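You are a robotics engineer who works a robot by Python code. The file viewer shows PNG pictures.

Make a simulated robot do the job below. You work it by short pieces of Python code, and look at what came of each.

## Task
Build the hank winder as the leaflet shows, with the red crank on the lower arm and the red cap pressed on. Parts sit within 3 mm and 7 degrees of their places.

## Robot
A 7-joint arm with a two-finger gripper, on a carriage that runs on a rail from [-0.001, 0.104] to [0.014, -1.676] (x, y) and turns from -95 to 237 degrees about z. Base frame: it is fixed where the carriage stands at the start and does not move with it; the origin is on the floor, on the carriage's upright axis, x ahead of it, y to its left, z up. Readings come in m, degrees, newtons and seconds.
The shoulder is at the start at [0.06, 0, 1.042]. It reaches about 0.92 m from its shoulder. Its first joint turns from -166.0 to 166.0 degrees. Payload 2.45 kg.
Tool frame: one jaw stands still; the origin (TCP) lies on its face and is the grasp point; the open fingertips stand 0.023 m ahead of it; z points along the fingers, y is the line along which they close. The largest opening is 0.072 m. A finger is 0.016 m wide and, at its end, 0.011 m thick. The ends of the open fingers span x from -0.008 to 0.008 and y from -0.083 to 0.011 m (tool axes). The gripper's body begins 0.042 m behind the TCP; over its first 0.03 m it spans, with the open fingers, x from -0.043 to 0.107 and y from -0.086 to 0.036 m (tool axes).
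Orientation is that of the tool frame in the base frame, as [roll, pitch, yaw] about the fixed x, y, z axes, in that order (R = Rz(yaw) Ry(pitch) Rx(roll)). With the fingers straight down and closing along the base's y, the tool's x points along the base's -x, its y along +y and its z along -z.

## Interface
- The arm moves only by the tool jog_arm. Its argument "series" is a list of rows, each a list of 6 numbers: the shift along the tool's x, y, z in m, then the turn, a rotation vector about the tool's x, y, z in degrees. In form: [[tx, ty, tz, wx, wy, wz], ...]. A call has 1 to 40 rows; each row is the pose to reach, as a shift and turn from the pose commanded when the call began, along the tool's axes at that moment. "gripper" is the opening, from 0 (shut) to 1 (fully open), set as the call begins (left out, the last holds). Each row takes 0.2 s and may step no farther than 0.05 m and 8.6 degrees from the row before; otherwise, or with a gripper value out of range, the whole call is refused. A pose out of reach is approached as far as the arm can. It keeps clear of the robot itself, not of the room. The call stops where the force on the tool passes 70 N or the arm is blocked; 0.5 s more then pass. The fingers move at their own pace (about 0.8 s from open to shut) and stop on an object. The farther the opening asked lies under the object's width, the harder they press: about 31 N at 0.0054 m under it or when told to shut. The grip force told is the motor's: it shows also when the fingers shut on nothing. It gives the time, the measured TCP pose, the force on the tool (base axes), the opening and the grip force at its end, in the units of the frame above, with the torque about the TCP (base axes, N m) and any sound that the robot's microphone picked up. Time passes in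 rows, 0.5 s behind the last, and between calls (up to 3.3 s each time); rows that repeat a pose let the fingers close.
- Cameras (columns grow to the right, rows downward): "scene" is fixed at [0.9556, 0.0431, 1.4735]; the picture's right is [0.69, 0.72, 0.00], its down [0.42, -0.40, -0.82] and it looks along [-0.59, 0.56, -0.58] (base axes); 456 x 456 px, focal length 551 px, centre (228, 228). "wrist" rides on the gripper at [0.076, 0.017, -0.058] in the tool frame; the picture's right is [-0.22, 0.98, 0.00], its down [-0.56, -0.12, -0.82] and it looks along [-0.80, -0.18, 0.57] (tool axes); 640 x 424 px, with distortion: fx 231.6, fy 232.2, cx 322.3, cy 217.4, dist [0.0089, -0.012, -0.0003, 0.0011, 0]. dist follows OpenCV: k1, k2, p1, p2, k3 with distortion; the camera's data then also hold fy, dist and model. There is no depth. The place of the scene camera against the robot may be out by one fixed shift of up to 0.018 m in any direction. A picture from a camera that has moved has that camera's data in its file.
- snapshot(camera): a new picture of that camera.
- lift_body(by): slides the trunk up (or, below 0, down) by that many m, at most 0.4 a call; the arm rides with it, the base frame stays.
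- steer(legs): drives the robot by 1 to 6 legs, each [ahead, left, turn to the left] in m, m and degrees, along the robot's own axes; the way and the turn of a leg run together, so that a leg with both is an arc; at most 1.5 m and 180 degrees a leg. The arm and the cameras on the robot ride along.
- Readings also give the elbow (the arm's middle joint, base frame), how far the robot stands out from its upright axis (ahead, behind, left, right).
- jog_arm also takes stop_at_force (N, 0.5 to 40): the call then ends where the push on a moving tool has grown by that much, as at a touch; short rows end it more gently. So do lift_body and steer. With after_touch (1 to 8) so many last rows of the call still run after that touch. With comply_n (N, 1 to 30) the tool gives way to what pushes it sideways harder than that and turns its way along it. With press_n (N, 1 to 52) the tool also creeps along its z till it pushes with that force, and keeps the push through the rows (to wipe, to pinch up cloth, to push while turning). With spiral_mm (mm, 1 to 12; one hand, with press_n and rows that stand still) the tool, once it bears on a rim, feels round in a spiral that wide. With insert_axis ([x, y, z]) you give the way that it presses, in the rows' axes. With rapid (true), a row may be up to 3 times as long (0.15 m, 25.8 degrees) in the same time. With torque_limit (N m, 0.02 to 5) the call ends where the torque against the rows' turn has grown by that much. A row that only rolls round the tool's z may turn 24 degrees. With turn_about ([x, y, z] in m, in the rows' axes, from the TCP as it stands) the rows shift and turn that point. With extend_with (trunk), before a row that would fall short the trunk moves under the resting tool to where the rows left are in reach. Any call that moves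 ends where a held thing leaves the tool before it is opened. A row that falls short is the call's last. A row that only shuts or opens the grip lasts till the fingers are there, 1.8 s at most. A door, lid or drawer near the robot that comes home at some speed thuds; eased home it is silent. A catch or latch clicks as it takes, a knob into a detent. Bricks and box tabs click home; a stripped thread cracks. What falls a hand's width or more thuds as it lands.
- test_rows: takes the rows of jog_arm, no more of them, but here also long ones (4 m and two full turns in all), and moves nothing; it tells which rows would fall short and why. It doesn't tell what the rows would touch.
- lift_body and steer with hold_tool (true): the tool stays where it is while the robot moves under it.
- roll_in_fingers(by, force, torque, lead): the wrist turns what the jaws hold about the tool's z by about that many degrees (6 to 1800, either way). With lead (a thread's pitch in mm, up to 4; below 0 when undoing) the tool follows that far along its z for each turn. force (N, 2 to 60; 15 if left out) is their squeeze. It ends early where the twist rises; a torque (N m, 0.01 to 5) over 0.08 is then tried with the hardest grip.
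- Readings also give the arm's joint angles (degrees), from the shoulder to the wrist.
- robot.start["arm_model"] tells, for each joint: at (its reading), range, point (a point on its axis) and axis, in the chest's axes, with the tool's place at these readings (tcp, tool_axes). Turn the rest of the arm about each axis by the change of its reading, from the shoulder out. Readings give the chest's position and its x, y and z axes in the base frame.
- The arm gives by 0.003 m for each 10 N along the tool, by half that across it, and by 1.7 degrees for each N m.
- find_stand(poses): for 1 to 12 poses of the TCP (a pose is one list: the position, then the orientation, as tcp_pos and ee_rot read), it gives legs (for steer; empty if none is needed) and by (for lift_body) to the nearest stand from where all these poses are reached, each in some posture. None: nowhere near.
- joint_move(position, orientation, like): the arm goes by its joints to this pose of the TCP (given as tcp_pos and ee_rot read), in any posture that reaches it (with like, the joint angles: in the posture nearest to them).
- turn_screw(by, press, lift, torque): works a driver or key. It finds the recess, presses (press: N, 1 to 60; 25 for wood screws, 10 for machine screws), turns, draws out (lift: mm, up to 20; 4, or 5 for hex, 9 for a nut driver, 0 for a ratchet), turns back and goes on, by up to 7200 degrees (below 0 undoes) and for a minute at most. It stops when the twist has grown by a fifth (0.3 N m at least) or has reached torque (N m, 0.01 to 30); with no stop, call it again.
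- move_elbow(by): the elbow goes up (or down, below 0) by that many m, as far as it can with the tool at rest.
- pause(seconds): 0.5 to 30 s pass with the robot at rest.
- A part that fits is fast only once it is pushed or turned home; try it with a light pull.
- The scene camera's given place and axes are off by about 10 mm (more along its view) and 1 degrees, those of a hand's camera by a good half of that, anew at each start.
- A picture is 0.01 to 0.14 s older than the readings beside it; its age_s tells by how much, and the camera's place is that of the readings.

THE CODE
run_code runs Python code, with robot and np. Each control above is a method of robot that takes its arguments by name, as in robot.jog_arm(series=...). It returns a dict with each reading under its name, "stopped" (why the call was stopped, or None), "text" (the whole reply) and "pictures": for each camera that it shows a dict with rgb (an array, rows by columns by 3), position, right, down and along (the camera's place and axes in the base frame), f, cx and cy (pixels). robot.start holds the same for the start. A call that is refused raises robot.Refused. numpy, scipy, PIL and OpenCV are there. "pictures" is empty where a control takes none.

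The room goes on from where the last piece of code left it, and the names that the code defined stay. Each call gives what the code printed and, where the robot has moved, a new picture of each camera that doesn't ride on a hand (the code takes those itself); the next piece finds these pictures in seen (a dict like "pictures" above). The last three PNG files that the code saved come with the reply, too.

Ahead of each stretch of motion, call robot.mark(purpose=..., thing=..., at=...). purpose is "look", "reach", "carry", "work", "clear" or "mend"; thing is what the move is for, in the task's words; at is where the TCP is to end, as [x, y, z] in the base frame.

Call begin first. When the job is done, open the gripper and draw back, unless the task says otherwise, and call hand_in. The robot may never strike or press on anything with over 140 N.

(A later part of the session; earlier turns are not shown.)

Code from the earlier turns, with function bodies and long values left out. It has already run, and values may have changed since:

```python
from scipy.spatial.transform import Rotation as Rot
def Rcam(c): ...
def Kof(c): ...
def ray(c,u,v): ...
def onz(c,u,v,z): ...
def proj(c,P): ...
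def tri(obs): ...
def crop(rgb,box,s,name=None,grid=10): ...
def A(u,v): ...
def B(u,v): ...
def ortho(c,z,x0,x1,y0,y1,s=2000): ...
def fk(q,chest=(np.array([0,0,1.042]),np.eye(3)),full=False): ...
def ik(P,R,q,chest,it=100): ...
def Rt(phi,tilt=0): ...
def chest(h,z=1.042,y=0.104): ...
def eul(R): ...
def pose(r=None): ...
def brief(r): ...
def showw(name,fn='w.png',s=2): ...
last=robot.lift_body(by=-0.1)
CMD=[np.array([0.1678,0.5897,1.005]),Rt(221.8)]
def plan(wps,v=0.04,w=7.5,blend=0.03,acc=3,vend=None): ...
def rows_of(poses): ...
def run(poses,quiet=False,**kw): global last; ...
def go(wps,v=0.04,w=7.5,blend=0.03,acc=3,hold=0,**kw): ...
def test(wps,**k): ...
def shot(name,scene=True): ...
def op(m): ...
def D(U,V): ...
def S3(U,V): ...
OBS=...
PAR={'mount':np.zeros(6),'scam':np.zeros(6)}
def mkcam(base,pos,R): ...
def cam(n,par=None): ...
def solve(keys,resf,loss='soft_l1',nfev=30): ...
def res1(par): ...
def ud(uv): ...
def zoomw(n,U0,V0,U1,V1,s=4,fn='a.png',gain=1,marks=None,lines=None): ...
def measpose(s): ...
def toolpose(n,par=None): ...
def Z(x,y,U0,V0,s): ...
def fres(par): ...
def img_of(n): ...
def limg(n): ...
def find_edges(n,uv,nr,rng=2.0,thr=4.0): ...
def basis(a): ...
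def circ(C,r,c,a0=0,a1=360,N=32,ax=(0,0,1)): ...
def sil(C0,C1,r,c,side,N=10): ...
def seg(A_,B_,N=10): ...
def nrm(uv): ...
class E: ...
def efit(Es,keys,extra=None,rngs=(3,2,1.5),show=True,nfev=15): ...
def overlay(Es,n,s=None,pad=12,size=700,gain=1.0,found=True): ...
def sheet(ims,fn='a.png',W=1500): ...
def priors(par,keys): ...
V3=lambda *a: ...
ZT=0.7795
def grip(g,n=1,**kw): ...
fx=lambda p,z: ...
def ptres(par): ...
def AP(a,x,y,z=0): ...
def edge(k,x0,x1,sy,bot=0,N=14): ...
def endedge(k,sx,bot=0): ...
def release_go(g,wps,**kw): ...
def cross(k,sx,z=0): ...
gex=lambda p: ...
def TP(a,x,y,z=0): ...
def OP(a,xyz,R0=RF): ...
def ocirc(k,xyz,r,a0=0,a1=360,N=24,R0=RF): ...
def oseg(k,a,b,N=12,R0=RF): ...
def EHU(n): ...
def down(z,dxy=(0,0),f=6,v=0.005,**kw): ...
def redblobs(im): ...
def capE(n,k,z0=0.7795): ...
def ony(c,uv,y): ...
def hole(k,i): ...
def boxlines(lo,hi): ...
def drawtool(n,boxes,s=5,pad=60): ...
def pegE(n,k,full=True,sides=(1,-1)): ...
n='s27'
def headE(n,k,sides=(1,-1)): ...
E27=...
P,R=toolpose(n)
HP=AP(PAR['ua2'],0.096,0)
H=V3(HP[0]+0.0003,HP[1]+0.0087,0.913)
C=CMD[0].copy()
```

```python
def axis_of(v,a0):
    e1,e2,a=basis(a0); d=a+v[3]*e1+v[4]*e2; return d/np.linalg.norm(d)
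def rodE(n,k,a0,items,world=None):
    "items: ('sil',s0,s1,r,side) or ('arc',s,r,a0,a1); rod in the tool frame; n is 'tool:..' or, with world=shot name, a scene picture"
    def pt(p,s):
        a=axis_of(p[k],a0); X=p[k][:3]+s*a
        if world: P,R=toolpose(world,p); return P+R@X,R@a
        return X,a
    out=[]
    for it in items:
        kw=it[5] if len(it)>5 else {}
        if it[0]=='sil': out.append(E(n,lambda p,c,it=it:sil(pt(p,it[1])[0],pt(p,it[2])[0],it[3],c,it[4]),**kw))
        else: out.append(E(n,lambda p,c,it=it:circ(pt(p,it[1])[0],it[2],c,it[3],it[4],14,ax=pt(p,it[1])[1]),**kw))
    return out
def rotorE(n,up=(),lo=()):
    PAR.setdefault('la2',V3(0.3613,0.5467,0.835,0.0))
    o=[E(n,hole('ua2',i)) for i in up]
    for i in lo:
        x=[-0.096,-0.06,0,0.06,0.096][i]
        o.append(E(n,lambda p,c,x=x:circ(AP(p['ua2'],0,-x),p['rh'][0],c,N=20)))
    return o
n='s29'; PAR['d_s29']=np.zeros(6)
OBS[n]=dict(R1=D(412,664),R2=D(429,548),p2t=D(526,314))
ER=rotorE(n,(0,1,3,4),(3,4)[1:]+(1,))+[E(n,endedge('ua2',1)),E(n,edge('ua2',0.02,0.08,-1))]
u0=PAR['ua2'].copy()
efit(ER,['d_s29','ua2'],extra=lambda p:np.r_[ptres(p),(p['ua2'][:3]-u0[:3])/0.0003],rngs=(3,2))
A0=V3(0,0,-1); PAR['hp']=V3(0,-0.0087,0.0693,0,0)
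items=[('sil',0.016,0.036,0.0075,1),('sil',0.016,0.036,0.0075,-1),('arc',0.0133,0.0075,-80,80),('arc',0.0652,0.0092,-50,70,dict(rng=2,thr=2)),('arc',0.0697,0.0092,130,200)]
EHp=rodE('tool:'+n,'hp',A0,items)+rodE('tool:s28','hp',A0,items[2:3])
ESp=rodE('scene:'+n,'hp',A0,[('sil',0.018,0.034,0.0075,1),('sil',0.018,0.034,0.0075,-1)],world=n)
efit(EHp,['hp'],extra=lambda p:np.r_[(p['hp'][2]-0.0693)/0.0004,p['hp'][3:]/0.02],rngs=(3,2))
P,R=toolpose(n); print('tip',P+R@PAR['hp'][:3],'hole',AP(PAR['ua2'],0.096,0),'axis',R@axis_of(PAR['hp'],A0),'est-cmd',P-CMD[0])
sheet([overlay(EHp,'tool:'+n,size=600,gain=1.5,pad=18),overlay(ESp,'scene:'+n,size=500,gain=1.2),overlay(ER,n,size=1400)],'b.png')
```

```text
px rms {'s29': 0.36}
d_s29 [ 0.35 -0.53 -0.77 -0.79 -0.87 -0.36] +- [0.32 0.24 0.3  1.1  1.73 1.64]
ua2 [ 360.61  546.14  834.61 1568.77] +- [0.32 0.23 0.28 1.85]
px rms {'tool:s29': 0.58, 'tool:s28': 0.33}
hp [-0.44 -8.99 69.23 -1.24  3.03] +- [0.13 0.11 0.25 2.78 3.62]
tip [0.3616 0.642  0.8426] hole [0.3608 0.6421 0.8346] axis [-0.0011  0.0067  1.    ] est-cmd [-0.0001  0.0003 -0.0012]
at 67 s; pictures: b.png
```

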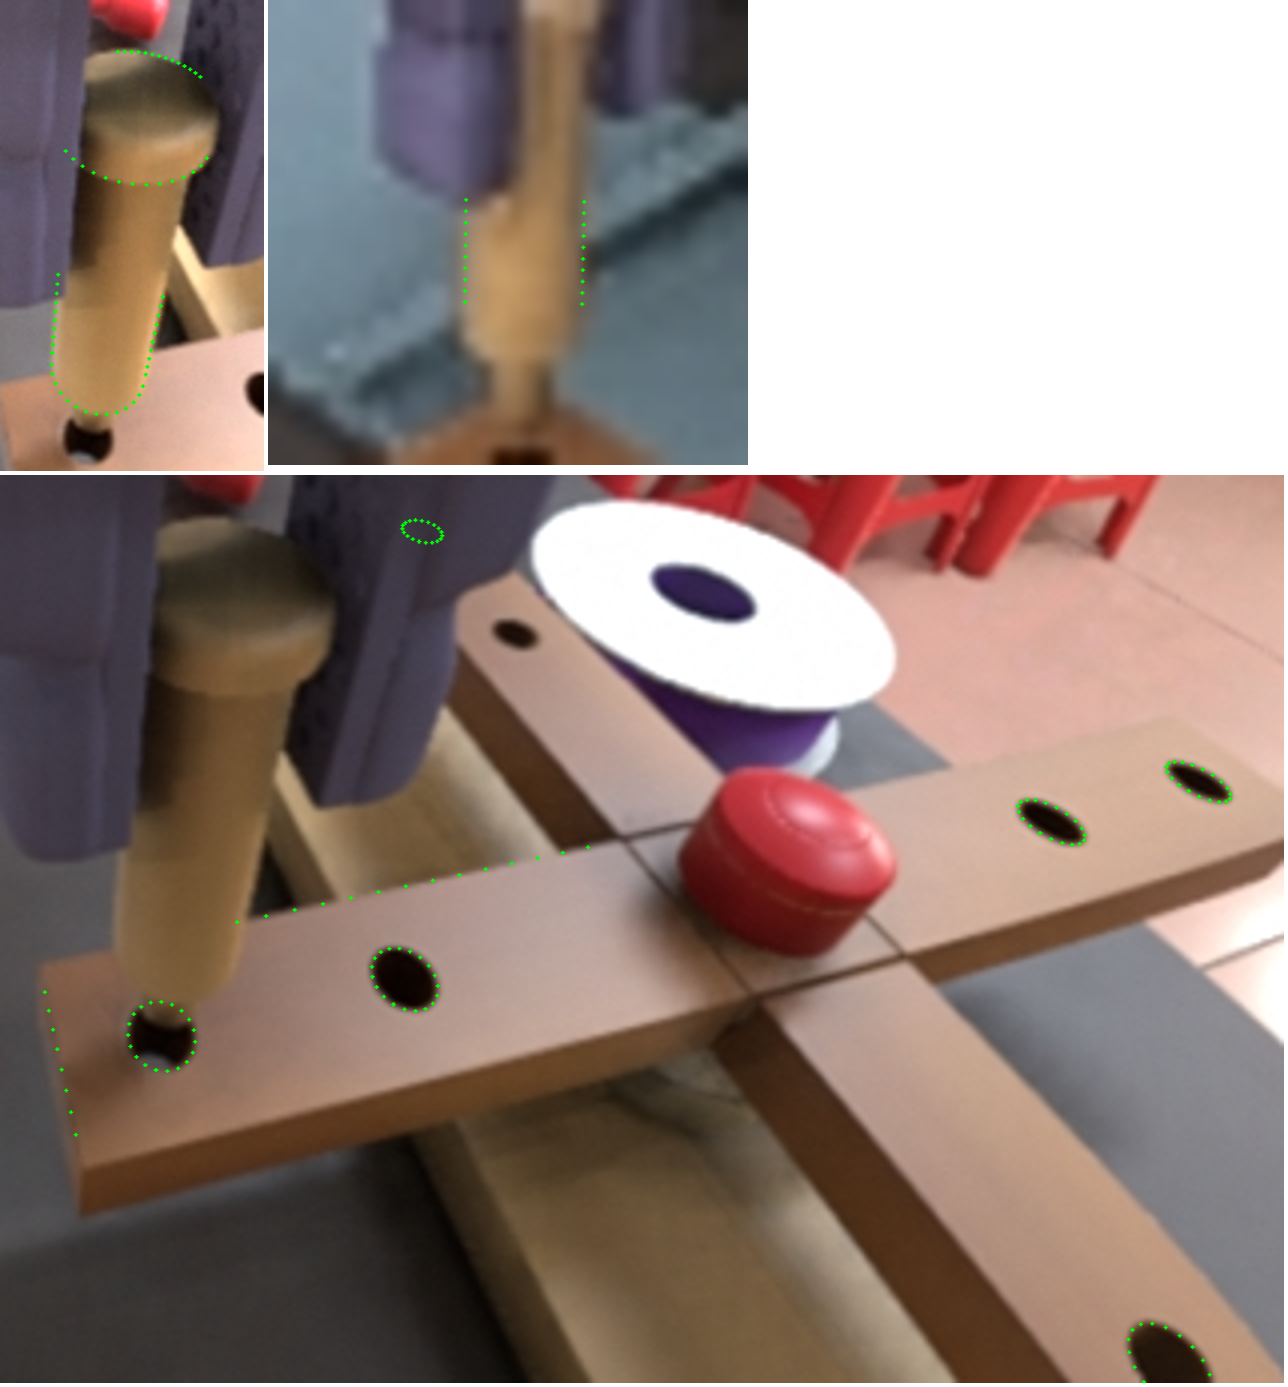

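```python
down(0.8897,(-0.0007,0.0001),f=6,v=0.003)
shot('s30'); showw('s30','a.png')
```

```text
{'t': 69.2, 'stopped': None, 'tcp_pos': [0.3605, 0.6518, 0.8903], 'ee_rot': [-179.8, 0.0, -180.0], 'force': [-0.3, -0.7, 0.3], 'ft_torque': [0.0, -0.04, 0.03], 'opening': 0.0169, 'grip_force': 31.3, 'joint angles': [-25.4, 44.3, -15.7, 78.6, -6.5, 69.4, 30.1]}
   ["joints allow a turn about the tool's z of: [230.0, -230.0]"]
  meas-cmd mm [-0.1  0.8  0.6] deg [-0.2  0.   0. ] chest [-0.0008, 0.1001, 0.9414]
at 69 s; pictures: scene, a.png
```

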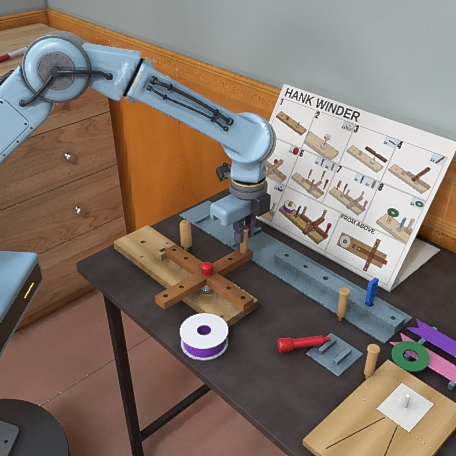

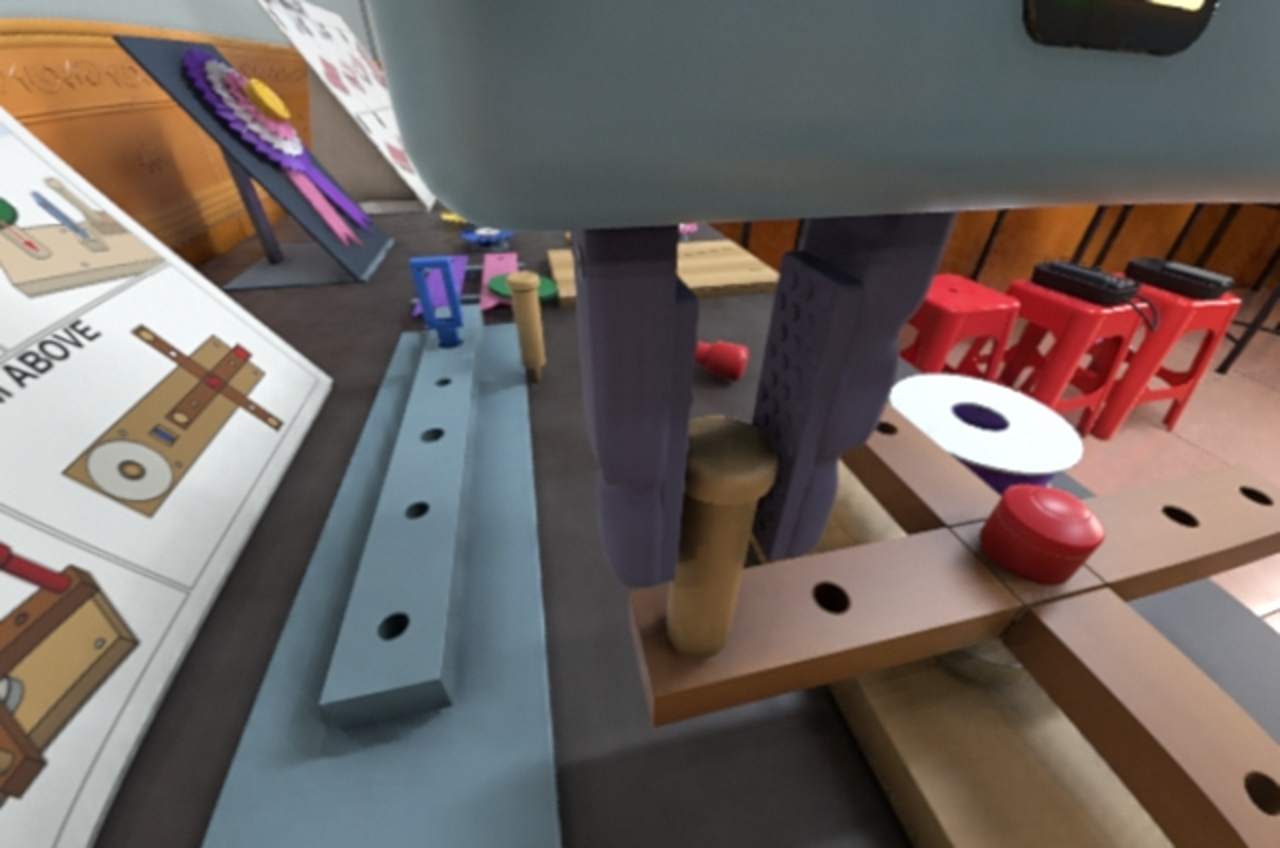

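```python
n='s30'; nt='tool:s30'; P,R=toolpose(n)
Ru=R.T@Rot.from_euler('z',PAR['ua2'][3]).as_matrix()
PAR['tu']=np.r_[R.T@(PAR['ua2'][:3]-P),0,0,0]
EE=[E(nt,ocirc('tu',(x,0,0),0.0045,R0=Ru)) for x in (-0.096,-0.06,0.06)]+[E(nt,ocirc('tu',(0,0.06,0),0.0045,R0=Ru)),E(nt,oseg('tu',(0.11,-0.011,0),(0.11,0.011,0),R0=Ru)),E(nt,oseg('tu',(0.02,-0.013,0),(0.08,-0.013,0),R0=Ru)),E(nt,oseg('tu',(0.02,0.013,-0.016),(0.1,0.013,-0.016),R0=Ru))]
efit(EE,['tu'],rngs=(4,3,2))
print('hole top in tool',OP(PAR['tu'],(0.096,0,0),Ru),'shoulder',PAR['hp'][:3]+0.0133*axis_of(PAR['hp'],A0))
# crank fit
PAR['ck']=V3(0.6027,0.6124,0.7966,0,0); CA0=V3(0.5506-0.6027,0.5426-0.6124,0.7929-0.7966); CA0/=np.linalg.norm(CA0)
PAR['cd']=V3(0.0075,0.012,0.087)
def ckE(n,shaft=True,head=True,sides=(1,-1)):
    pt=lambda p,s:p['ck'][:3]+s*axis_of(p['ck'],CA0)
    o=[]
    if shaft: o+=[E(n,lambda p,c,s=s:sil(pt(p,0.018),pt(p,0.058),p['cd'][0],c,s)) for s in sides]
    if head: o+=[E(n,lambda p,c,s=s:sil(pt(p,0.069),pt(p,0.082),p['cd'][1],c,s,6)) for s in sides]
    return o
EK=ckE('scene')+ckE('start')+ckE('s2')+ckE('s27',False)+ckE('s22',True,False)+ckE('s29',False)
efit(EK,['ck','cd'],extra=lambda p:np.r_[(p['ck'][:3]-V3(0.6027,0.6124,0.7966))@CA0/0.0005,(p['cd'][2]-0.087)/0.001],rngs=(3,2))
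ca=axis_of(PAR['ck'],CA0); print(ca)
ticks=[E(n,lambda p,c:seg(p['ck'][:3],p['ck'][:3]+0.09*ca,10)) for n in ['scene','start','s27','s22']]
sheet([overlay(EK+ticks,n,size=600) for n in ['scene','start','s27','s22']],'b.png')
```

```text
px rms {'tool:s30': 0.29}
tu [   0.03 -104.8    54.61   13.83    3.75    0.83] +- [0.07 0.09 0.13 1.43 2.93 1.18]
hole top in tool [-0.0003 -0.0088  0.0556] shoulder [-0.0004 -0.009   0.0559]
px rms {'start': 0.23, 's22': 0.55, 's29': 0.25, 's27': 0.29, 's2': 0.69, 'scene': 0.41}
ck [602.19 612.82 795.79  -6.6   -4.5 ] +- [0.36 0.43 0.45 7.16 4.52]
cd [ 7.49 11.3  87.  ] +- [0.11 0.11 1.  ]
[-0.5935 -0.8033 -0.0488]
at 69 s; pictures: b.png
```

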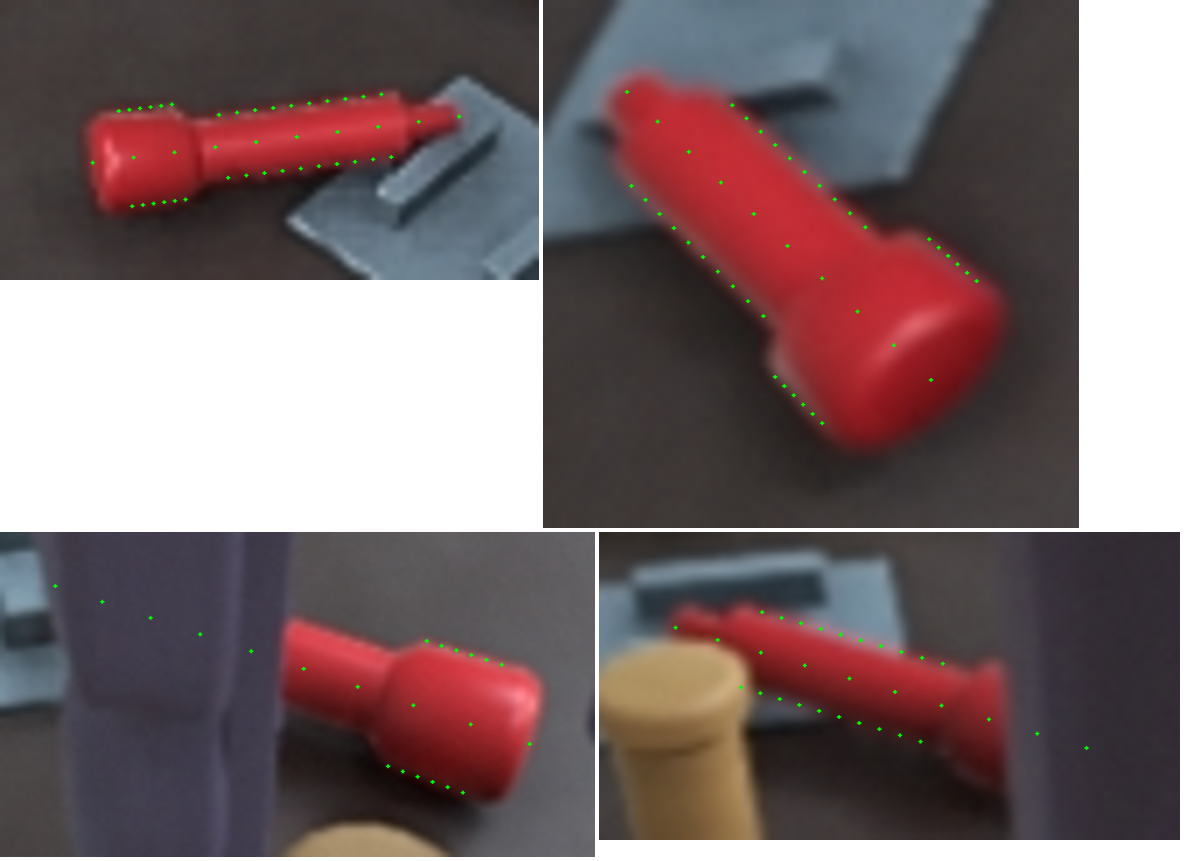

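```python
def boxpts(lo,hi,d=0.005):
    g=[np.linspace(l,h,max(2,int(np.ceil((h-l)/d))+1)) for l,h in zip(lo,hi)]
    X=np.array(np.meshgrid(*g,indexing='ij')).reshape(3,-1).T
    return X[((X==lo)|(X==hi)).any(1)]
def cylpts(r,z0,z1,d=0.006):
    th=np.arange(0,2*np.pi,d/r); return np.array([[r*np.cos(t),r*np.sin(t),z] for t in th for z in np.arange(z0,z1+1e-6,d)])
def sph(r,c,n=500):
    i=np.arange(n)+.5; z=1-2*i/n; t=np.pi*(1+5**.5)*i; return c+r*np.c_[np.sqrt(1-z*z)*np.cos(t),np.sqrt(1-z*z)*np.sin(t),z]
HAND={'body':boxpts([-0.022,-0.082,-0.074],[0.022,0.024,-0.042]),'motor':boxpts([-0.043,-0.02,-0.085],[-0.02,0.02,-0.042]),
 'cam':np.vstack([boxpts([0.068,-0.002,-0.08],[0.107,0.036,-0.042]),boxpts([0.03,0,-0.09],[0.07,0.025,-0.062])]),'flange':cylpts(0.037,-0.14,-0.074),'wrist':sph(0.062,V3(0,0,-0.1816))}
def hand(o):
    h=dict(HAND); h['fix']=np.vstack([boxpts([-0.008,0,0.008],[0.008,0.011,0.023],0.003),boxpts([-0.008,0,-0.042],[0.008,0.016,0.008],0.004)]); h['mov']=h['fix']*[1,-1,1]-[0,o,0]; return h
def sdbox(X,lo,hi):
    q=np.maximum(np.array(lo)-X,X-np.array(hi)); return np.linalg.norm(np.maximum(q,0),axis=1)+np.minimum(q.max(1),0)
def sdcyl(X,c,r,z0,z1):
    q=np.c_[np.hypot(X[:,0]-c[0],X[:,1]-c[1])-r,np.maximum(z0-X[:,2],X[:,2]-z1)]; return np.linalg.norm(np.maximum(q,0),axis=1)+np.minimum(q.max(1),0)
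def sdcap(X,a,b,r):
    a=np.array(a);b=np.array(b);t=np.clip((X-a)@(b-a)/((b-a)@(b-a)),0,1); return np.linalg.norm(X-a-t[:,None]*(b-a),axis=1)-r
Bx=lambda lo,hi:(lambda X:sdbox(X,lo,hi)); Cy=lambda c,r,z0,z1:(lambda X:sdcyl(X,c,r,z0,z1))
ln=V3(0,-0.865,0.5)
WORLD={'table':Bx([0.11,0.41,0.74],[1.3,1.0,ZT]),'board':Bx([0.11,0.501,ZT],[0.451,0.592,0.797]),'lower':Bx([0.251,0.533,0.818],[0.471,0.56,0.835]),'upper':Bx([0.348,0.436,0.818],[0.374,0.657,0.835]),
 'cap':Cy([0.361,0.5465],0.011,0.835,0.855),'spool':Cy([0.449,0.4624],0.0415,ZT,0.808),'spindle':Cy([0.2217,0.6092],0.0115,ZT,0.85),'pegF':Cy([0.361,0.642],0.0095,0.835,0.892),
 'peg2':Cy(PAR['g2'],0.0095,ZT,0.85),'peg3':Cy(PAR['g3'],0.0095,ZT,0.85),'crank':lambda X:np.minimum(sdcap(X,PAR['ck'][:3],PAR['ck'][:3]+0.07*ca,0.0075),sdcap(X,PAR['ck'][:3]+0.07*ca,PAR['ck'][:3]+0.082*ca,0.0125)),
 'rack':Bx([0.38,0.709,ZT],[0.67,0.746,0.801]),'guide':Bx([0.594,0.714,0.8],[0.606,0.744,0.86]),'board2':Bx([0.692,0.425,ZT],[0.84,0.649,0.7915]),'pin2':Cy([0.765,0.59],0.004,0.79,0.83),'holder':Bx([0.598,0.585,ZT],[0.64,0.627,0.791]),
 'block':Bx([0.208,0.532,0.797],[0.232,0.56,0.815]),'leaflet':lambda X:np.maximum((X-V3(0,0.797,ZT))@ln,np.maximum(0.175-X[:,0],X[:,0]-0.6))}
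def clear(P,R,o=0.03,skip=(),top=4,extra=None):
    res=[]; h=hand(o)
    if extra is not None: h['held']=extra
    for a,X in h.items():
        W_=P+X@R.T
        for b_,f in WORLD.items():
            if b_ in skip or (a+':'+b_) in skip: continue
            res.append((round(float(f(W_).min())*1000,1),a,b_))
    return sorted(res)[:top]
def clearpath(ps,o=0.03,skip=(),extra=None):
    best={}
    full=[(CMD[0],CMD[1])]+list(ps); dense=[]
    for (Pa,Ra),(Pb,Rb) in zip(full[:-1],full[1:]):
        for t in (0.5,1): dense.append((Pa+t*(Pb-Pa),Ra@Rot.from_rotvec(t*Rot.from_matrix(Ra.T@Rb).as_rotvec()).as_matrix()))
    for i,(P,R) in enumerate(dense):
        for d,a,b_ in clear(P,R,o,skip,6,extra):
            if (a,b_) not in best or d<best[(a,b_)][0]: best[(a,b_)]=(d,i//2)
    return sorted([(v,k) for k,v in best.items()])[:6]
CH=(V3(-0.0008,0.1,0.9414),Rot.from_euler('z',41.8,degrees=True).as_matrix())
qn=np.radians(last['joint angles'])
def reach(P,R):
    w=P-0.1816*R[:,2]; return round(float(np.linalg.norm(w-(CH[0]+CH[1]@V3(0.06,0,0)))),3)
def grasp(X,R,r,dz=0.012): return X+R[:,1]*r-R[:,2]*dz
for k,nm in (('g2','peg2'),('g3','peg3')):
    for phi in (200,215,225,240):
        for t in (15,25,35):
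            R=Rt(phi,t); P=grasp(V3(*PAR[k],ZT+0.067),R,0.01,0.008)
            print(nm,phi,t,reach(P,R),clear(P,R,0.034,(nm,),2))
WORLD['pegL']=Cy([0.265,0.546],0.0095,0.835,0.892); WORLD['pegN']=Cy([0.361,0.45],0.0095,0.835,0.892)
az=np.degrees(np.arctan2(-ca[1],-ca[0]))
for s_,r_ in ((0.077,0.0125),(0.043,0.0085)):
    for t in (-25,-35,-45):
        R=Rt(az,t); P=grasp(PAR['ck'][:3]+s_*ca,R,r_,0.015)
        print('crank',s_,t,reach(P,R),clear(P,R,0.034,('crank','peg2','peg3'),4),np.degrees(ik(P,R,qn,CH)[0]).round(0))
del WORLD['pegL'],WORLD['pegN']
```

```text
peg2 200 15 0.722 [(19.6, 'fix', 'guide'), (32.3, 'fix', 'rack')]
peg2 200 25 0.693 [(17.8, 'fix', 'guide'), (31.5, 'fix', 'rack')]
peg2 200 35 0.667 [(16.4, 'fix', 'guide'), (31.2, 'fix', 'rack')]
peg2 215 15 0.715 [(24.3, 'fix', 'guide'), (33.7, 'fix', 'rack')]
peg2 215 25 0.684 [(22.3, 'fix', 'guide'), (32.7, 'fix', 'rack')]
peg2 215 35 0.654 [(20.7, 'fix', 'guide'), (32.0, 'fix', 'rack')]
peg2 225 15 0.712 [(27.4, 'fix', 'guide'), (34.4, 'fix', 'rack')]
peg2 225 25 0.68 [(25.4, 'fix', 'guide'), (34.0, 'fix', 'rack')]
peg2 225 35 0.65 [(23.8, 'fix', 'guide'), (32.2, 'cam', 'lower')]
peg2 240 15 0.711 [(30.4, 'fix', 'guide'), (35.2, 'fix', 'rack')]
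peg2 240 25 0.68 [(28.4, 'fix', 'guide'), (36.0, 'fix', 'rack')]
peg2 240 35 0.651 [(25.4, 'cam', 'lower'), (26.9, 'fix', 'guide')]
peg3 200 15 0.753 [(38.4, 'mov', 'board2'), (39.8, 'fix', 'board2')]
peg3 200 25 0.723 [(38.0, 'mov', 'board2'), (38.8, 'fix', 'board2')]
peg3 200 35 0.694 [(25.1, 'cam', 'crank'), (38.1, 'mov', 'board2')]
peg3 215 15 0.749 [(38.4, 'mov', 'board2'), (40.4, 'fix', 'board2')]
peg3 215 25 0.717 [(38.0, 'mov', 'board2'), (39.3, 'fix', 'board2')]
peg3 215 35 0.687 [(24.0, 'cam', 'crank'), (38.1, 'mov', 'board2')]
peg3 225 15 0.748 [(38.4, 'mov', 'board2'), (40.1, 'mov', 'pin2')]
peg3 225 25 0.716 [(38.0, 'mov', 'board2'), (38.8, 'mov', 'pin2')]
peg3 225 35 0.686 [(24.0, 'cam', 'crank'), (38.1, 'mov', 'board2')]
peg3 240 15 0.749 [(36.7, 'mov', 'pin2'), (38.4, 'mov', 'board2')]
peg3 240 25 0.72 [(36.3, 'mov', 'pin2'), (38.0, 'mov', 'board2')]
peg3 240 35 0.693 [(36.2, 'mov', 'pin2'), (38.1, 'mov', 'board2')]
crank 0.077 -25 0.582 [(1.9, 'fix', 'table'), (1.9, 'mov', 'table'), (3.4, 'body', 'lower'), (37.1, 'mov', 'lower')] [-13.  53. -33.  88.  55.  40. 102.]
crank 0.077 -35 0.553 [(-2.1, 'body', 'lower'), (1.4, 'fix', 'table'), (1.4, 'mov', 'table'), (29.1, 'motor', 'spool')] [ -4.  49. -17.  95.  79.  25.  80.]
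crank 0.077 -45 0.528 [(-6.5, 'body', 'lower'), (1.2, 'fix', 'table'), (1.2, 'mov', 'table'), (16.8, 'motor', 'spool')] [  4.  48.  -7. 101. 118.  25.  36.]
crank 0.043 -25 0.613 [(3.6, 'fix', 'table'), (3.6, 'mov', 'table'), (7.5, 'fix', 'holder'), (30.8, 'body', 'lower')] [-14.  57. -35.  79.  51.  45. 108.]
crank 0.043 -35 0.584 [(3.1, 'fix', 'table'), (3.1, 'mov', 'table'), (7.0, 'fix', 'holder'), (17.9, 'body', 'lower')] [ -7.  53. -22.  87.  71.  29.  91.]
crank 0.043 -45 0.559 [(2.9, 'fix', 'table'), (2.9, 'mov', 'table'), (3.7, 'body', 'lower'), (7.3, 'fix', 'holder')] [  3.  50.  -6.  94. 111.  21.  48.]
at 69 s; pictures: none, as the robot has not moved
```

```python
R=Rt(215,20); HD=V3(*PAR['g2'],ZT+0.0675); G=grasp(HD,R,0.0093+0.003,0.006)
C=CMD[0].copy()
wps=[(C+[0,0.003,0.008],None),(C+[0.002,0.004,0.04],None),(G+[-0.01,-0.005,0.05],R),(G+[0,0,0.03],R)]
ps=plan(wps,blend=0.015); print(clearpath(ps,0.034)); test(wps,blend=0.015)
robot.mark(purpose='reach',thing='wooden peg',at=list(G))
release_go(op(0.034),wps,blend=0.015)
shot('s31'); showw('s31','a.png')
```

```text
[((1.1, 0), ('fix', 'pegF')), ((8.8, 8), ('fix', 'peg2')), ((11.8, 1), ('mov', 'pegF')), ((14.8, 8), ('mov', 'peg2')), ((22.9, 8), ('fix', 'guide')), ((38.0, 0), ('fix', 'upper'))]
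9 every row is in reach
{'t': 71.9, 'stopped': None, 'tcp_pos': [0.5683, 0.6853, 0.8822], 'ee_rot': [179.9, 20.1, -144.9], 'force': [-0.6, 0.0, 0.4], 'ft_torque': [0.0, 0.02, 0.03], 'opening': 0.0341, 'grip_force': 0.1, 'joint angles': [-8.0, 61.0, -7.9, 45.3, -13.6, 63.5, -6.7]}
   ["joints allow a turn about the tool's z of: [200.0, -180.0]"]
  meas-cmd mm [ 0.4  0.1 -0.4] deg [ 0.13 -0.03  0.13] chest [-0.0008, 0.1, 0.9414]
at 72 s; pictures: scene, a.png
```

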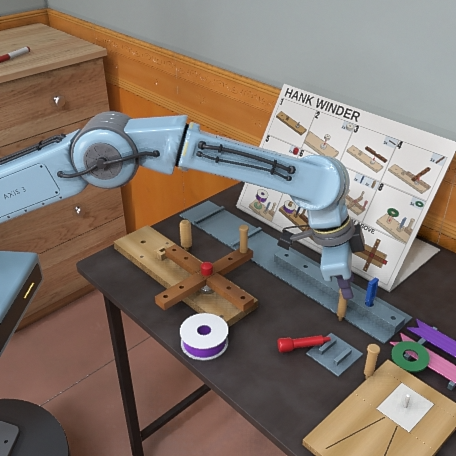

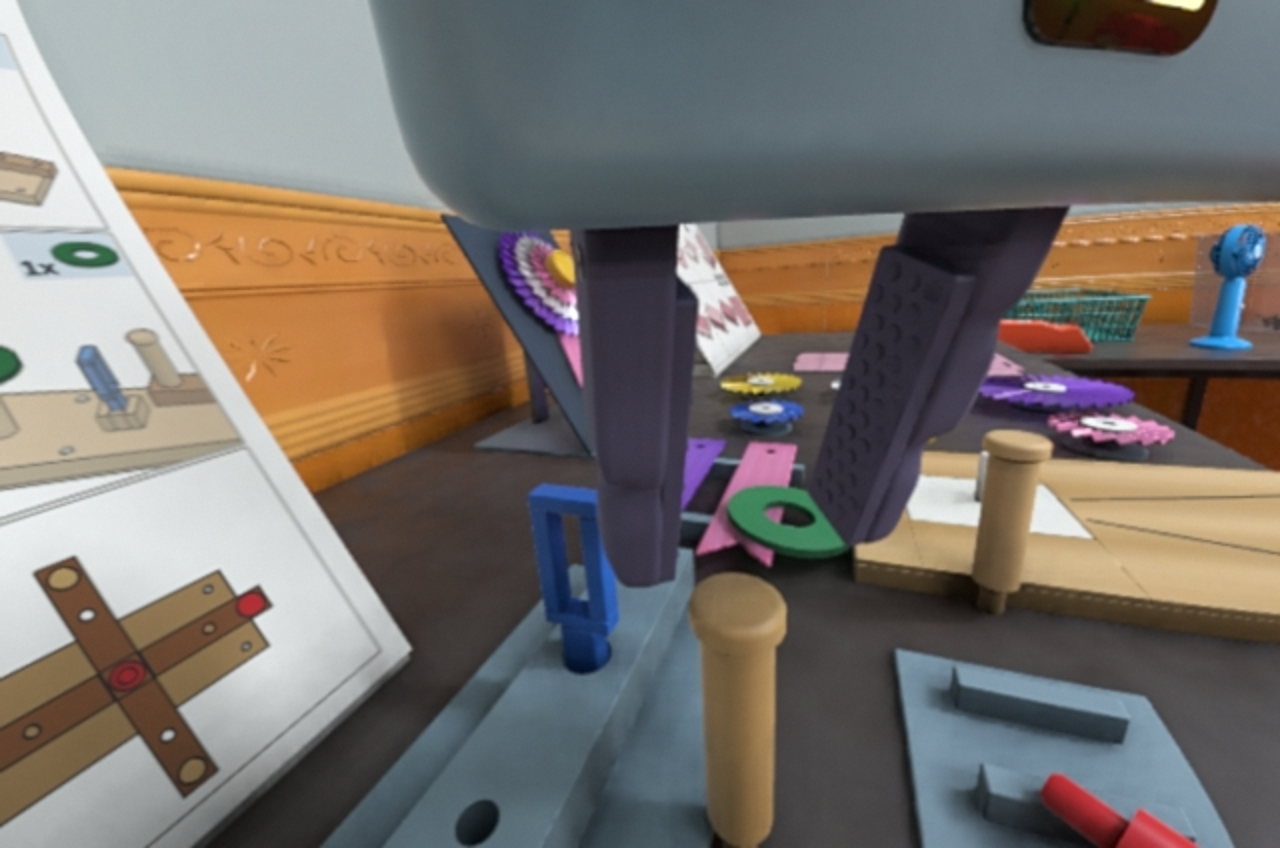

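```python
n='s31'; PAR['d_s31']=np.zeros(6); PAR['d_s28']=np.zeros(6)
def shoulderE(n,k): return [E(n,lambda p,c:circ(V3(*p[k],ZT+p['pd'][1]),p['pd'][2],c,-80,80,12))]
OBS[n]=dict(b2a=D(857,563))
E31=pegE(n,'g2',False)+headE(n,'g2')+shoulderE(n,'g2')+pegE(n,'g3',False)+headE(n,'g3')+shoulderE(n,'g3')
Eo=pegE('s27','g2',False)+headE('s27','g2')+pegE('s28','g2',False)+headE('s28','g2')+pegE('s15','g2',False)+pegE('s3','g2',False)+pegE('s4','g3',False)+pegE('start','g3',False)
efit(E31+Eo,['d_s31','d_s28','g2','g3'],extra=ptres,rngs=(4,3,2))
P,R=toolpose(n); print('head in tool',R.T@(V3(*PAR['g2'],ZT+0.0675)-P),'est-cmd',P-CMD[0])
sheet([overlay(E31,n,size=900,gain=1.2)],'b.png')
```

```text
px rms {'start': 0.68, 's4': 0.4, 's27': 0.42, 's31': 0.44, 's3': 0.15, 's15': 0.33, 's28': 0.37}
d_s31 [ 0.39 -0.49 -0.08 -0.03  5.11 -0.32] +- [0.24 0.14 0.15 1.39 1.33 1.79]
d_s28 [-0.03 -0.39 -0.17  0.4   0.68 -0.48] +- [0.44 0.27 0.27 1.86 2.06 2.05]
g2 [577.61 676.69] +- [0.18 0.09]
g3 [689.3  601.62] +- [0.27 0.21]
head in tool [ 0.0099 -0.0118  0.0337] est-cmd [ 0.0013 -0.0002 -0.0005]
at 72 s; pictures: b.png
```

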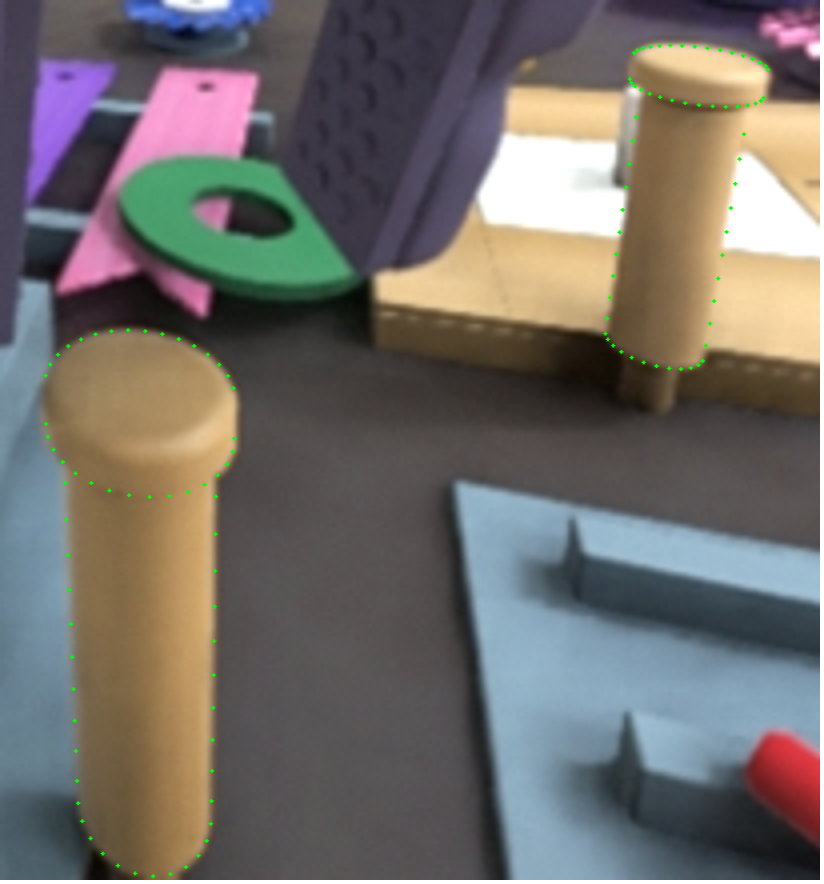

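```python
C=CMD[0].copy(); R=CMD[1].copy(); dlt=R@V3(0.0099,-0.002,0.0277)
go([(C+R@V3(0.0055,0,0.0155),None),(C+dlt,None)],v=0.012,blend=0.004,acc=2)
grip(0.0,2); shot('s32')
P,Rm=toolpose('s32'); A0=R.T@V3(0,0,1); PAR['hp']=np.r_[V3(0,-0.0087,0.006)-0.0675*A0,0,0]
items=[('sil',0.016,0.04,0.0075,1),('sil',0.016,0.04,0.0075,-1),('arc',0.0133,0.0075,-80,80),('arc',0.0652,0.0092,-50,70,dict(rng=2,thr=2)),('arc',0.0697,0.0092,130,200)]
h0=PAR['hp'].copy(); EHp=rodE('tool:s32','hp',A0,items)
efit(EHp,['hp'],extra=lambda p:np.r_[(p['hp'][:3]-h0[:3])@A0/0.0004,p['hp'][3:]/0.02],rngs=(3,2)); print(h0)
sheet([overlay(EHp,'tool:s32',size=700,gain=1.5,pad=30)],'b.png')
```

```text
{'t': 73.2, 'stopped': None, 'tcp_pos': [0.5696, 0.684, 0.8536], 'ee_rot': [179.7, 20.0, -145.2], 'force': [-0.1, 0.6, -0.6], 'ft_torque': [-0.02, 0.03, 0.03], 'opening': 0.0341, 'grip_force': 0.1, 'joint angles': [-7.9, 62.2, -7.5, 48.0, -12.4, 58.8, -5.1]}
   ["joints allow a turn about the tool's z of: [200.0, -180.0]"]
  meas-cmd mm [0.4 0.4 0.4] deg [ 0.23  0.16 -0.1 ] chest [-0.0009, 0.1, 0.9414]
{'t': 74.1, 'stopped': None, 'tcp_pos': [0.5696, 0.6841, 0.8536], 'ee_rot': [179.7, 20.0, -145.2], 'force': [0.4, 0.2, -0.3], 'ft_torque': [-0.01, -0.01, -0.01], 'opening': 0.0172, 'grip_force': 30.6, 'joint angles': [-7.9, 62.2, -7.5, 48.0, -12.4, 58.8, -5.1]}
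   ['mean force: [-0.1, 0.18, 0.2]', "joints allow a turn about the tool's z of: [200.0, -180.0]"]
  meas-cmd mm [0.4 0.5 0.4] deg [ 0.23  0.16 -0.1 ] chest [-0.0008, 0.1, 0.9414]
px rms {'tool:s32': 0.42}
hp [ 22.12  -9.71  68.62 -24.35  31.33] +- [0.12 0.11 0.2  4.48 4.24]
[ 0.0231 -0.0087  0.0694  0.      0.    ]
at 74 s; pictures: scene, b.png
```

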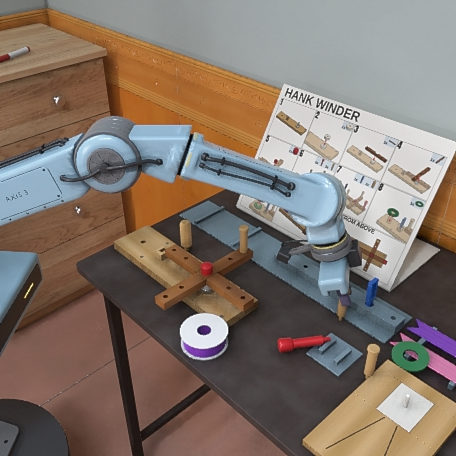

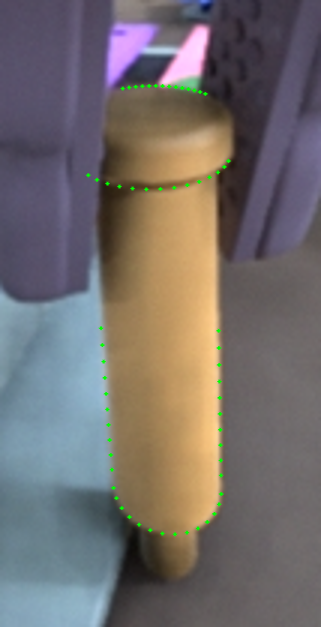

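```python
def align(R,a,target=V3(0,0,1)):
    v=R@a; ax=np.cross(v,target); s=np.linalg.norm(ax)
    return R if s<1e-9 else Rot.from_rotvec(ax/s*np.arctan2(s,v@target)).as_matrix()@R
def rodpts(k,A0,L=0.07,r=0.008):
    a=axis_of(PAR[k],A0); e1,e2,_=basis(a)
    return np.array([PAR[k][:3]+s*a+(r if s>0.013 else 0.004)*(np.cos(t)*e1+np.sin(t)*e2) for s in np.linspace(0,L,15) for t in np.arange(0,6.28,0.785)])
def rhole(i):
    return {'F':AP(PAR['ua2'],0.096,0),'N':AP(PAR['ua2'],-0.096,0),'L':AP(PAR['ua2'],0,0.096),'R':AP(PAR['ua2'],0,-0.096)}[i]
del WORLD['peg2']
R=align(Rt(205,20),0.5*(axis_of(PAR['hp'],A0)+A0)); H=rhole('L')+[0,0,0.009]-R@PAR['hp'][:3]
C=CMD[0].copy()
wps=[(C+[-0.012,-0.01,0.09],None),(H+[0.004,0,0.025],R),(H,R)]
ps=plan(wps,blend=0.03); print(clearpath(ps,0.017,extra=rodpts('hp',A0))); test(wps,blend=0.03)
robot.mark(purpose='carry',thing='wooden peg',at=list(H-[0,0,0.022]))
go(wps,blend=0.03)
shot('s33'); showw('s33','a.png')
```

```text
[((8.0, 0), ('held', 'table')), ((8.5, 12), ('held', 'lower')), ((23.5, 0), ('fix', 'guide')), ((24.5, 0), ('held', 'rack')), ((25.4, 8), ('held', 'cap')), ((34.0, 0), ('held', 'guide'))]
13 every row is in reach
{'t': 77.2, 'stopped': None, 'tcp_pos': [0.2602, 0.5529, 0.9146], 'ee_rot': [179.1, 19.4, -155.1], 'force': [-0.5, 0.3, -0.2], 'ft_torque': [0.02, 0.03, 0.01], 'opening': 0.0172, 'grip_force': 30.8, 'joint angles': [-43.0, 21.8, -21.8, 119.2, -16.4, 29.2, 40.7]}
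   ["joints allow a turn about the tool's z of: [270.0, -250.0]"]
  meas-cmd mm [ 0.9 -0.4 -1.2] deg [-0.   -0.11  0.2 ] chest [-0.0009, 0.0999, 0.9414]
at 77 s; pictures: scene, a.png
```

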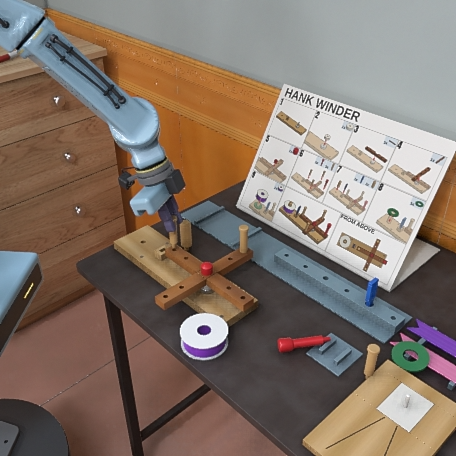

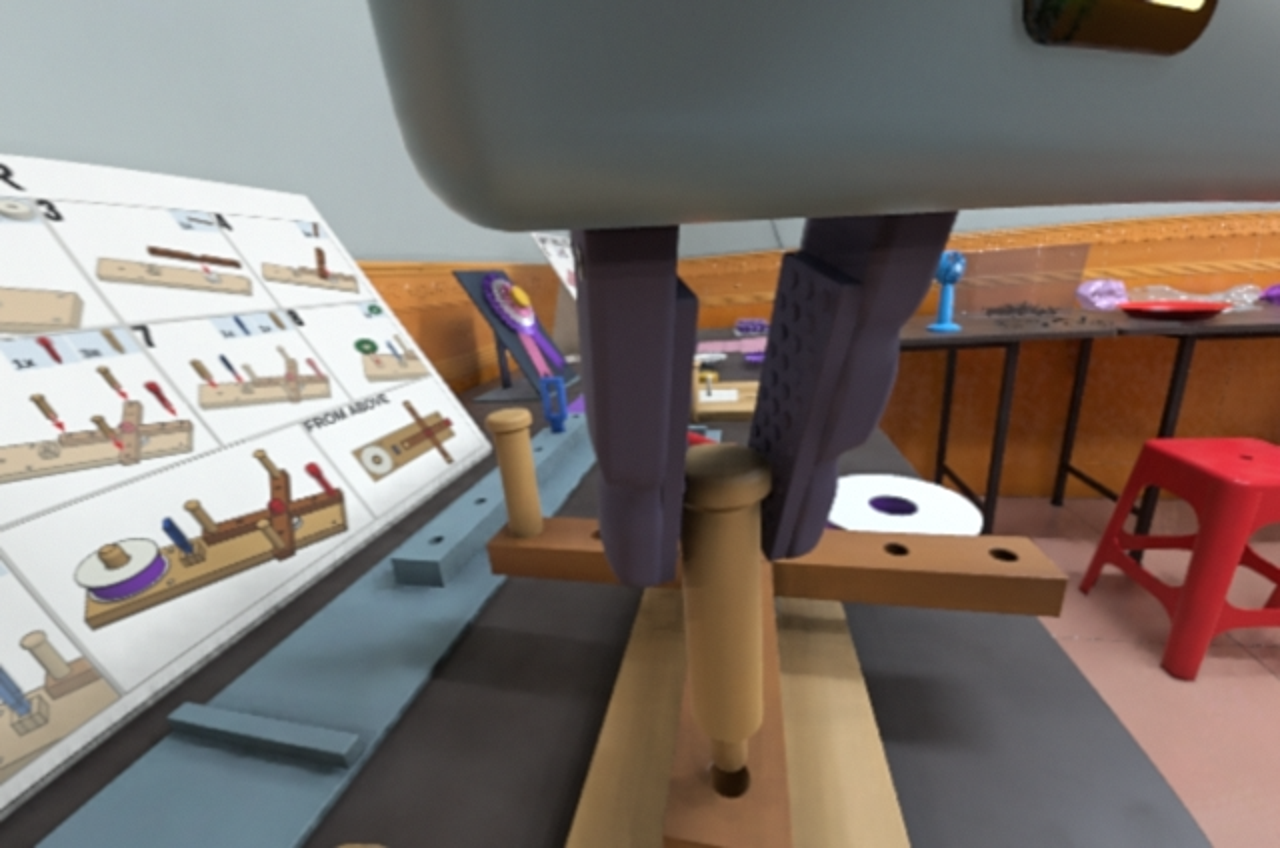

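```python
def measure_insert(n,hname,A0,items,k='hp',obs=None,rot=(),arc=(-120,120),zh=0.8346):
    PAR['d_'+n]=np.zeros(6)
    if obs: OBS[n]=obs
    if rot:
        u0=PAR['ua2'].copy()
        efit(list(rot),['d_'+n,'ua2'],extra=lambda p:np.r_[ptres(p),(p['ua2'][:3]-u0[:3])/0.0003],rngs=(3,2))
    PAR['ho']=rhole(hname); PAR['ho'][2]=zh
    Eh=[E(n,lambda p,c:circ(p['ho'],0.0045,c,arc[0],arc[1],24))]
    efit(Eh,['ho'],extra=lambda p:(p['ho'][2]-zh)/0.0001,rngs=(4,2))
    h0=PAR[k].copy(); EHp=rodE('tool:'+n,k,A0,items)
    efit(EHp,[k],extra=lambda p:np.r_[(p[k][:3]-h0[:3])@A0/0.0003,(p[k][3:]-h0[3:])/0.03],rngs=(4,3,2))
    P,R=toolpose(n); tip=P+R@PAR[k][:3]; ax=R@axis_of(PAR[k],A0)
    print('tip',tip,'hole seen',PAR['ho'],'hole model',rhole(hname),'axis',ax,'est-cmd',P-CMD[0])
    ESp=rodE('scene:'+n,k,A0,[it for it in items if it[0]=='sil'],world=n)
    Es=[E('scene:'+n,lambda p,c:circ(p['ho'],0.0045,c))]
    sheet([overlay(EHp,'tool:'+n,size=700,gain=1.5,pad=24),overlay(Eh,n,size=400,gain=1.3),overlay(ESp+Es,'scene:'+n,size=600,gain=1.2)],'b.png')
    return tip,ax
items=[('sil',0.016,0.04,0.0075,1),('sil',0.016,0.04,0.0075,-1),('arc',0.0133,0.0075,-80,80),('arc',0.0652,0.0092,-50,70,dict(rng=2,thr=2)),('arc',0.0697,0.0092,130,200),('sil',0.002,0.007,0.004,1,dict(rng=2)),('sil',0.002,0.007,0.004,-1,dict(rng=2))]
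n='s33'
rot=rotorE(n,(0,1),(0,))+[E(n,edge('ua2',-0.1,-0.04,1,1)),E(n,edge('ua2',0.06,0.1,1,1))]
tip,ax=measure_insert(n,'L',A0,items,obs=dict(R1=D(436,540),R2=D(481,500),spool=D(892,505)),rot=rot)
```

```text
px rms {'s33': 0.33}
d_s33 [-0.51 -0.   -0.26  1.32  0.2   0.72] +- [0.31 0.31 0.35 1.27 1.6  1.69]
ua2 [ 360.63  546.12  834.63 1571.77] +- [0.27 0.23 0.24 2.33]
px rms {'s33': 0.5}
ho [264.74 546.03 834.6 ] +- [0.12 0.09 0.1 ]
px rms {'tool:s33': 0.71}
hp [ 22.17  -9.84  68.67 -21.85  36.21] +- [0.13 0.12 0.2  4.44 3.56]
tip [0.2644 0.5459 0.8421] hole seen [0.2647 0.546  0.8346] hole model [0.2646 0.546  0.8346] axis [-0.0188  0.0135  0.9997] est-cmd [-0.0004 -0.0004 -0.0014]
at 77 s; pictures: b.png
```

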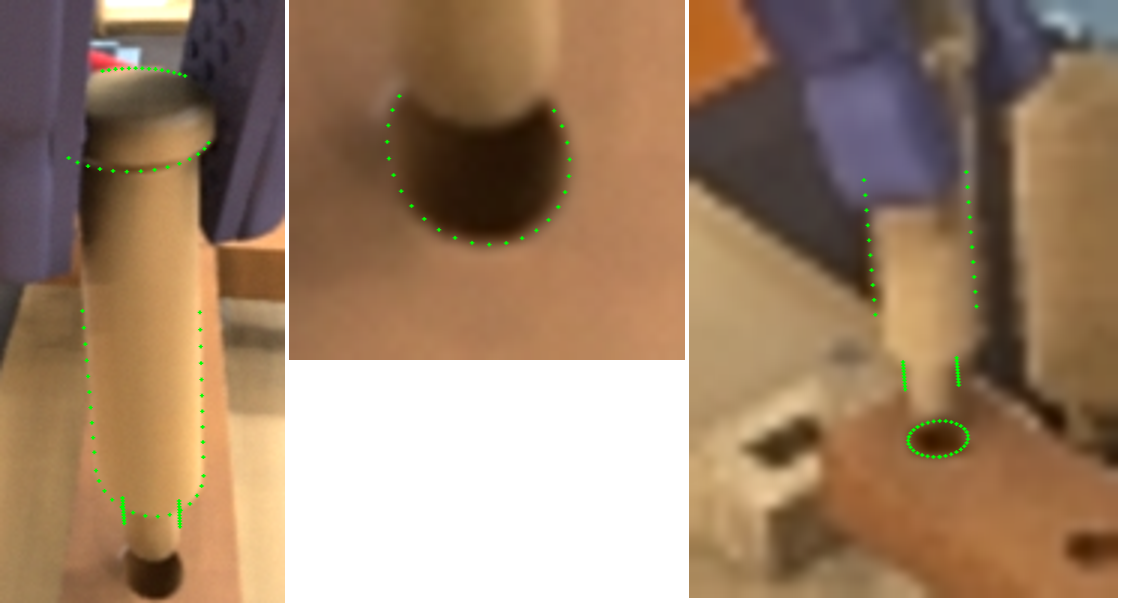

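```python
def insert(tip,ax,target,depth,n,f=6,v=0.003,frac=1.0,first=0.004):
    P,Rm=toolpose(n); C,R0=CMD[0].copy(),CMD[1].copy()
    Q=align(np.eye(3),ax); Q=Rot.from_rotvec(frac*Rot.from_matrix(Q).as_rotvec()).as_matrix()
    R1=Q@R0; C1=C+(tip-P)-Q@(tip-P)+V3(target[0]-tip[0],target[1]-tip[1],0)
    dz=target[2]-depth-tip[2]
    r=go([(C1-[0,0,first],R1),(C1+[0,0,dz],R1)],v=v,blend=0.001,acc=1,stop_at_force=f)
    CMD[0][:2]=C1[:2]; CMD[1]=R1
    print('planned end z',C1[2]+dz)
    return r
insert(tip,ax,PAR['ho'],0.0133+0.0004,'s33',frac=0.8)
shot('s34'); showw('s34','a.png')
```

```text
{'t': 79.1, 'stopped': None, 'tcp_pos': [0.2608, 0.5532, 0.8946], 'ee_rot': [178.3, 19.1, -155.4], 'force': [0.3, 0.1, 0.5], 'ft_torque': [0.0, 0.01, -0.01], 'opening': 0.0166, 'grip_force': 30.9, 'joint angles': [-41.5, 23.8, -20.6, 120.5, -14.1, 24.9, 41.1]}
   ["joints allow a turn about the tool's z of: [270.0, -250.0]"]
  meas-cmd mm [ 0.   0.5 -0.1] deg [-0.06 -0.38  0.16] chest [-0.0009, 0.1001, 0.9414]
planned end z 0.8947489638182922
at 79 s; pictures: scene, a.png
```

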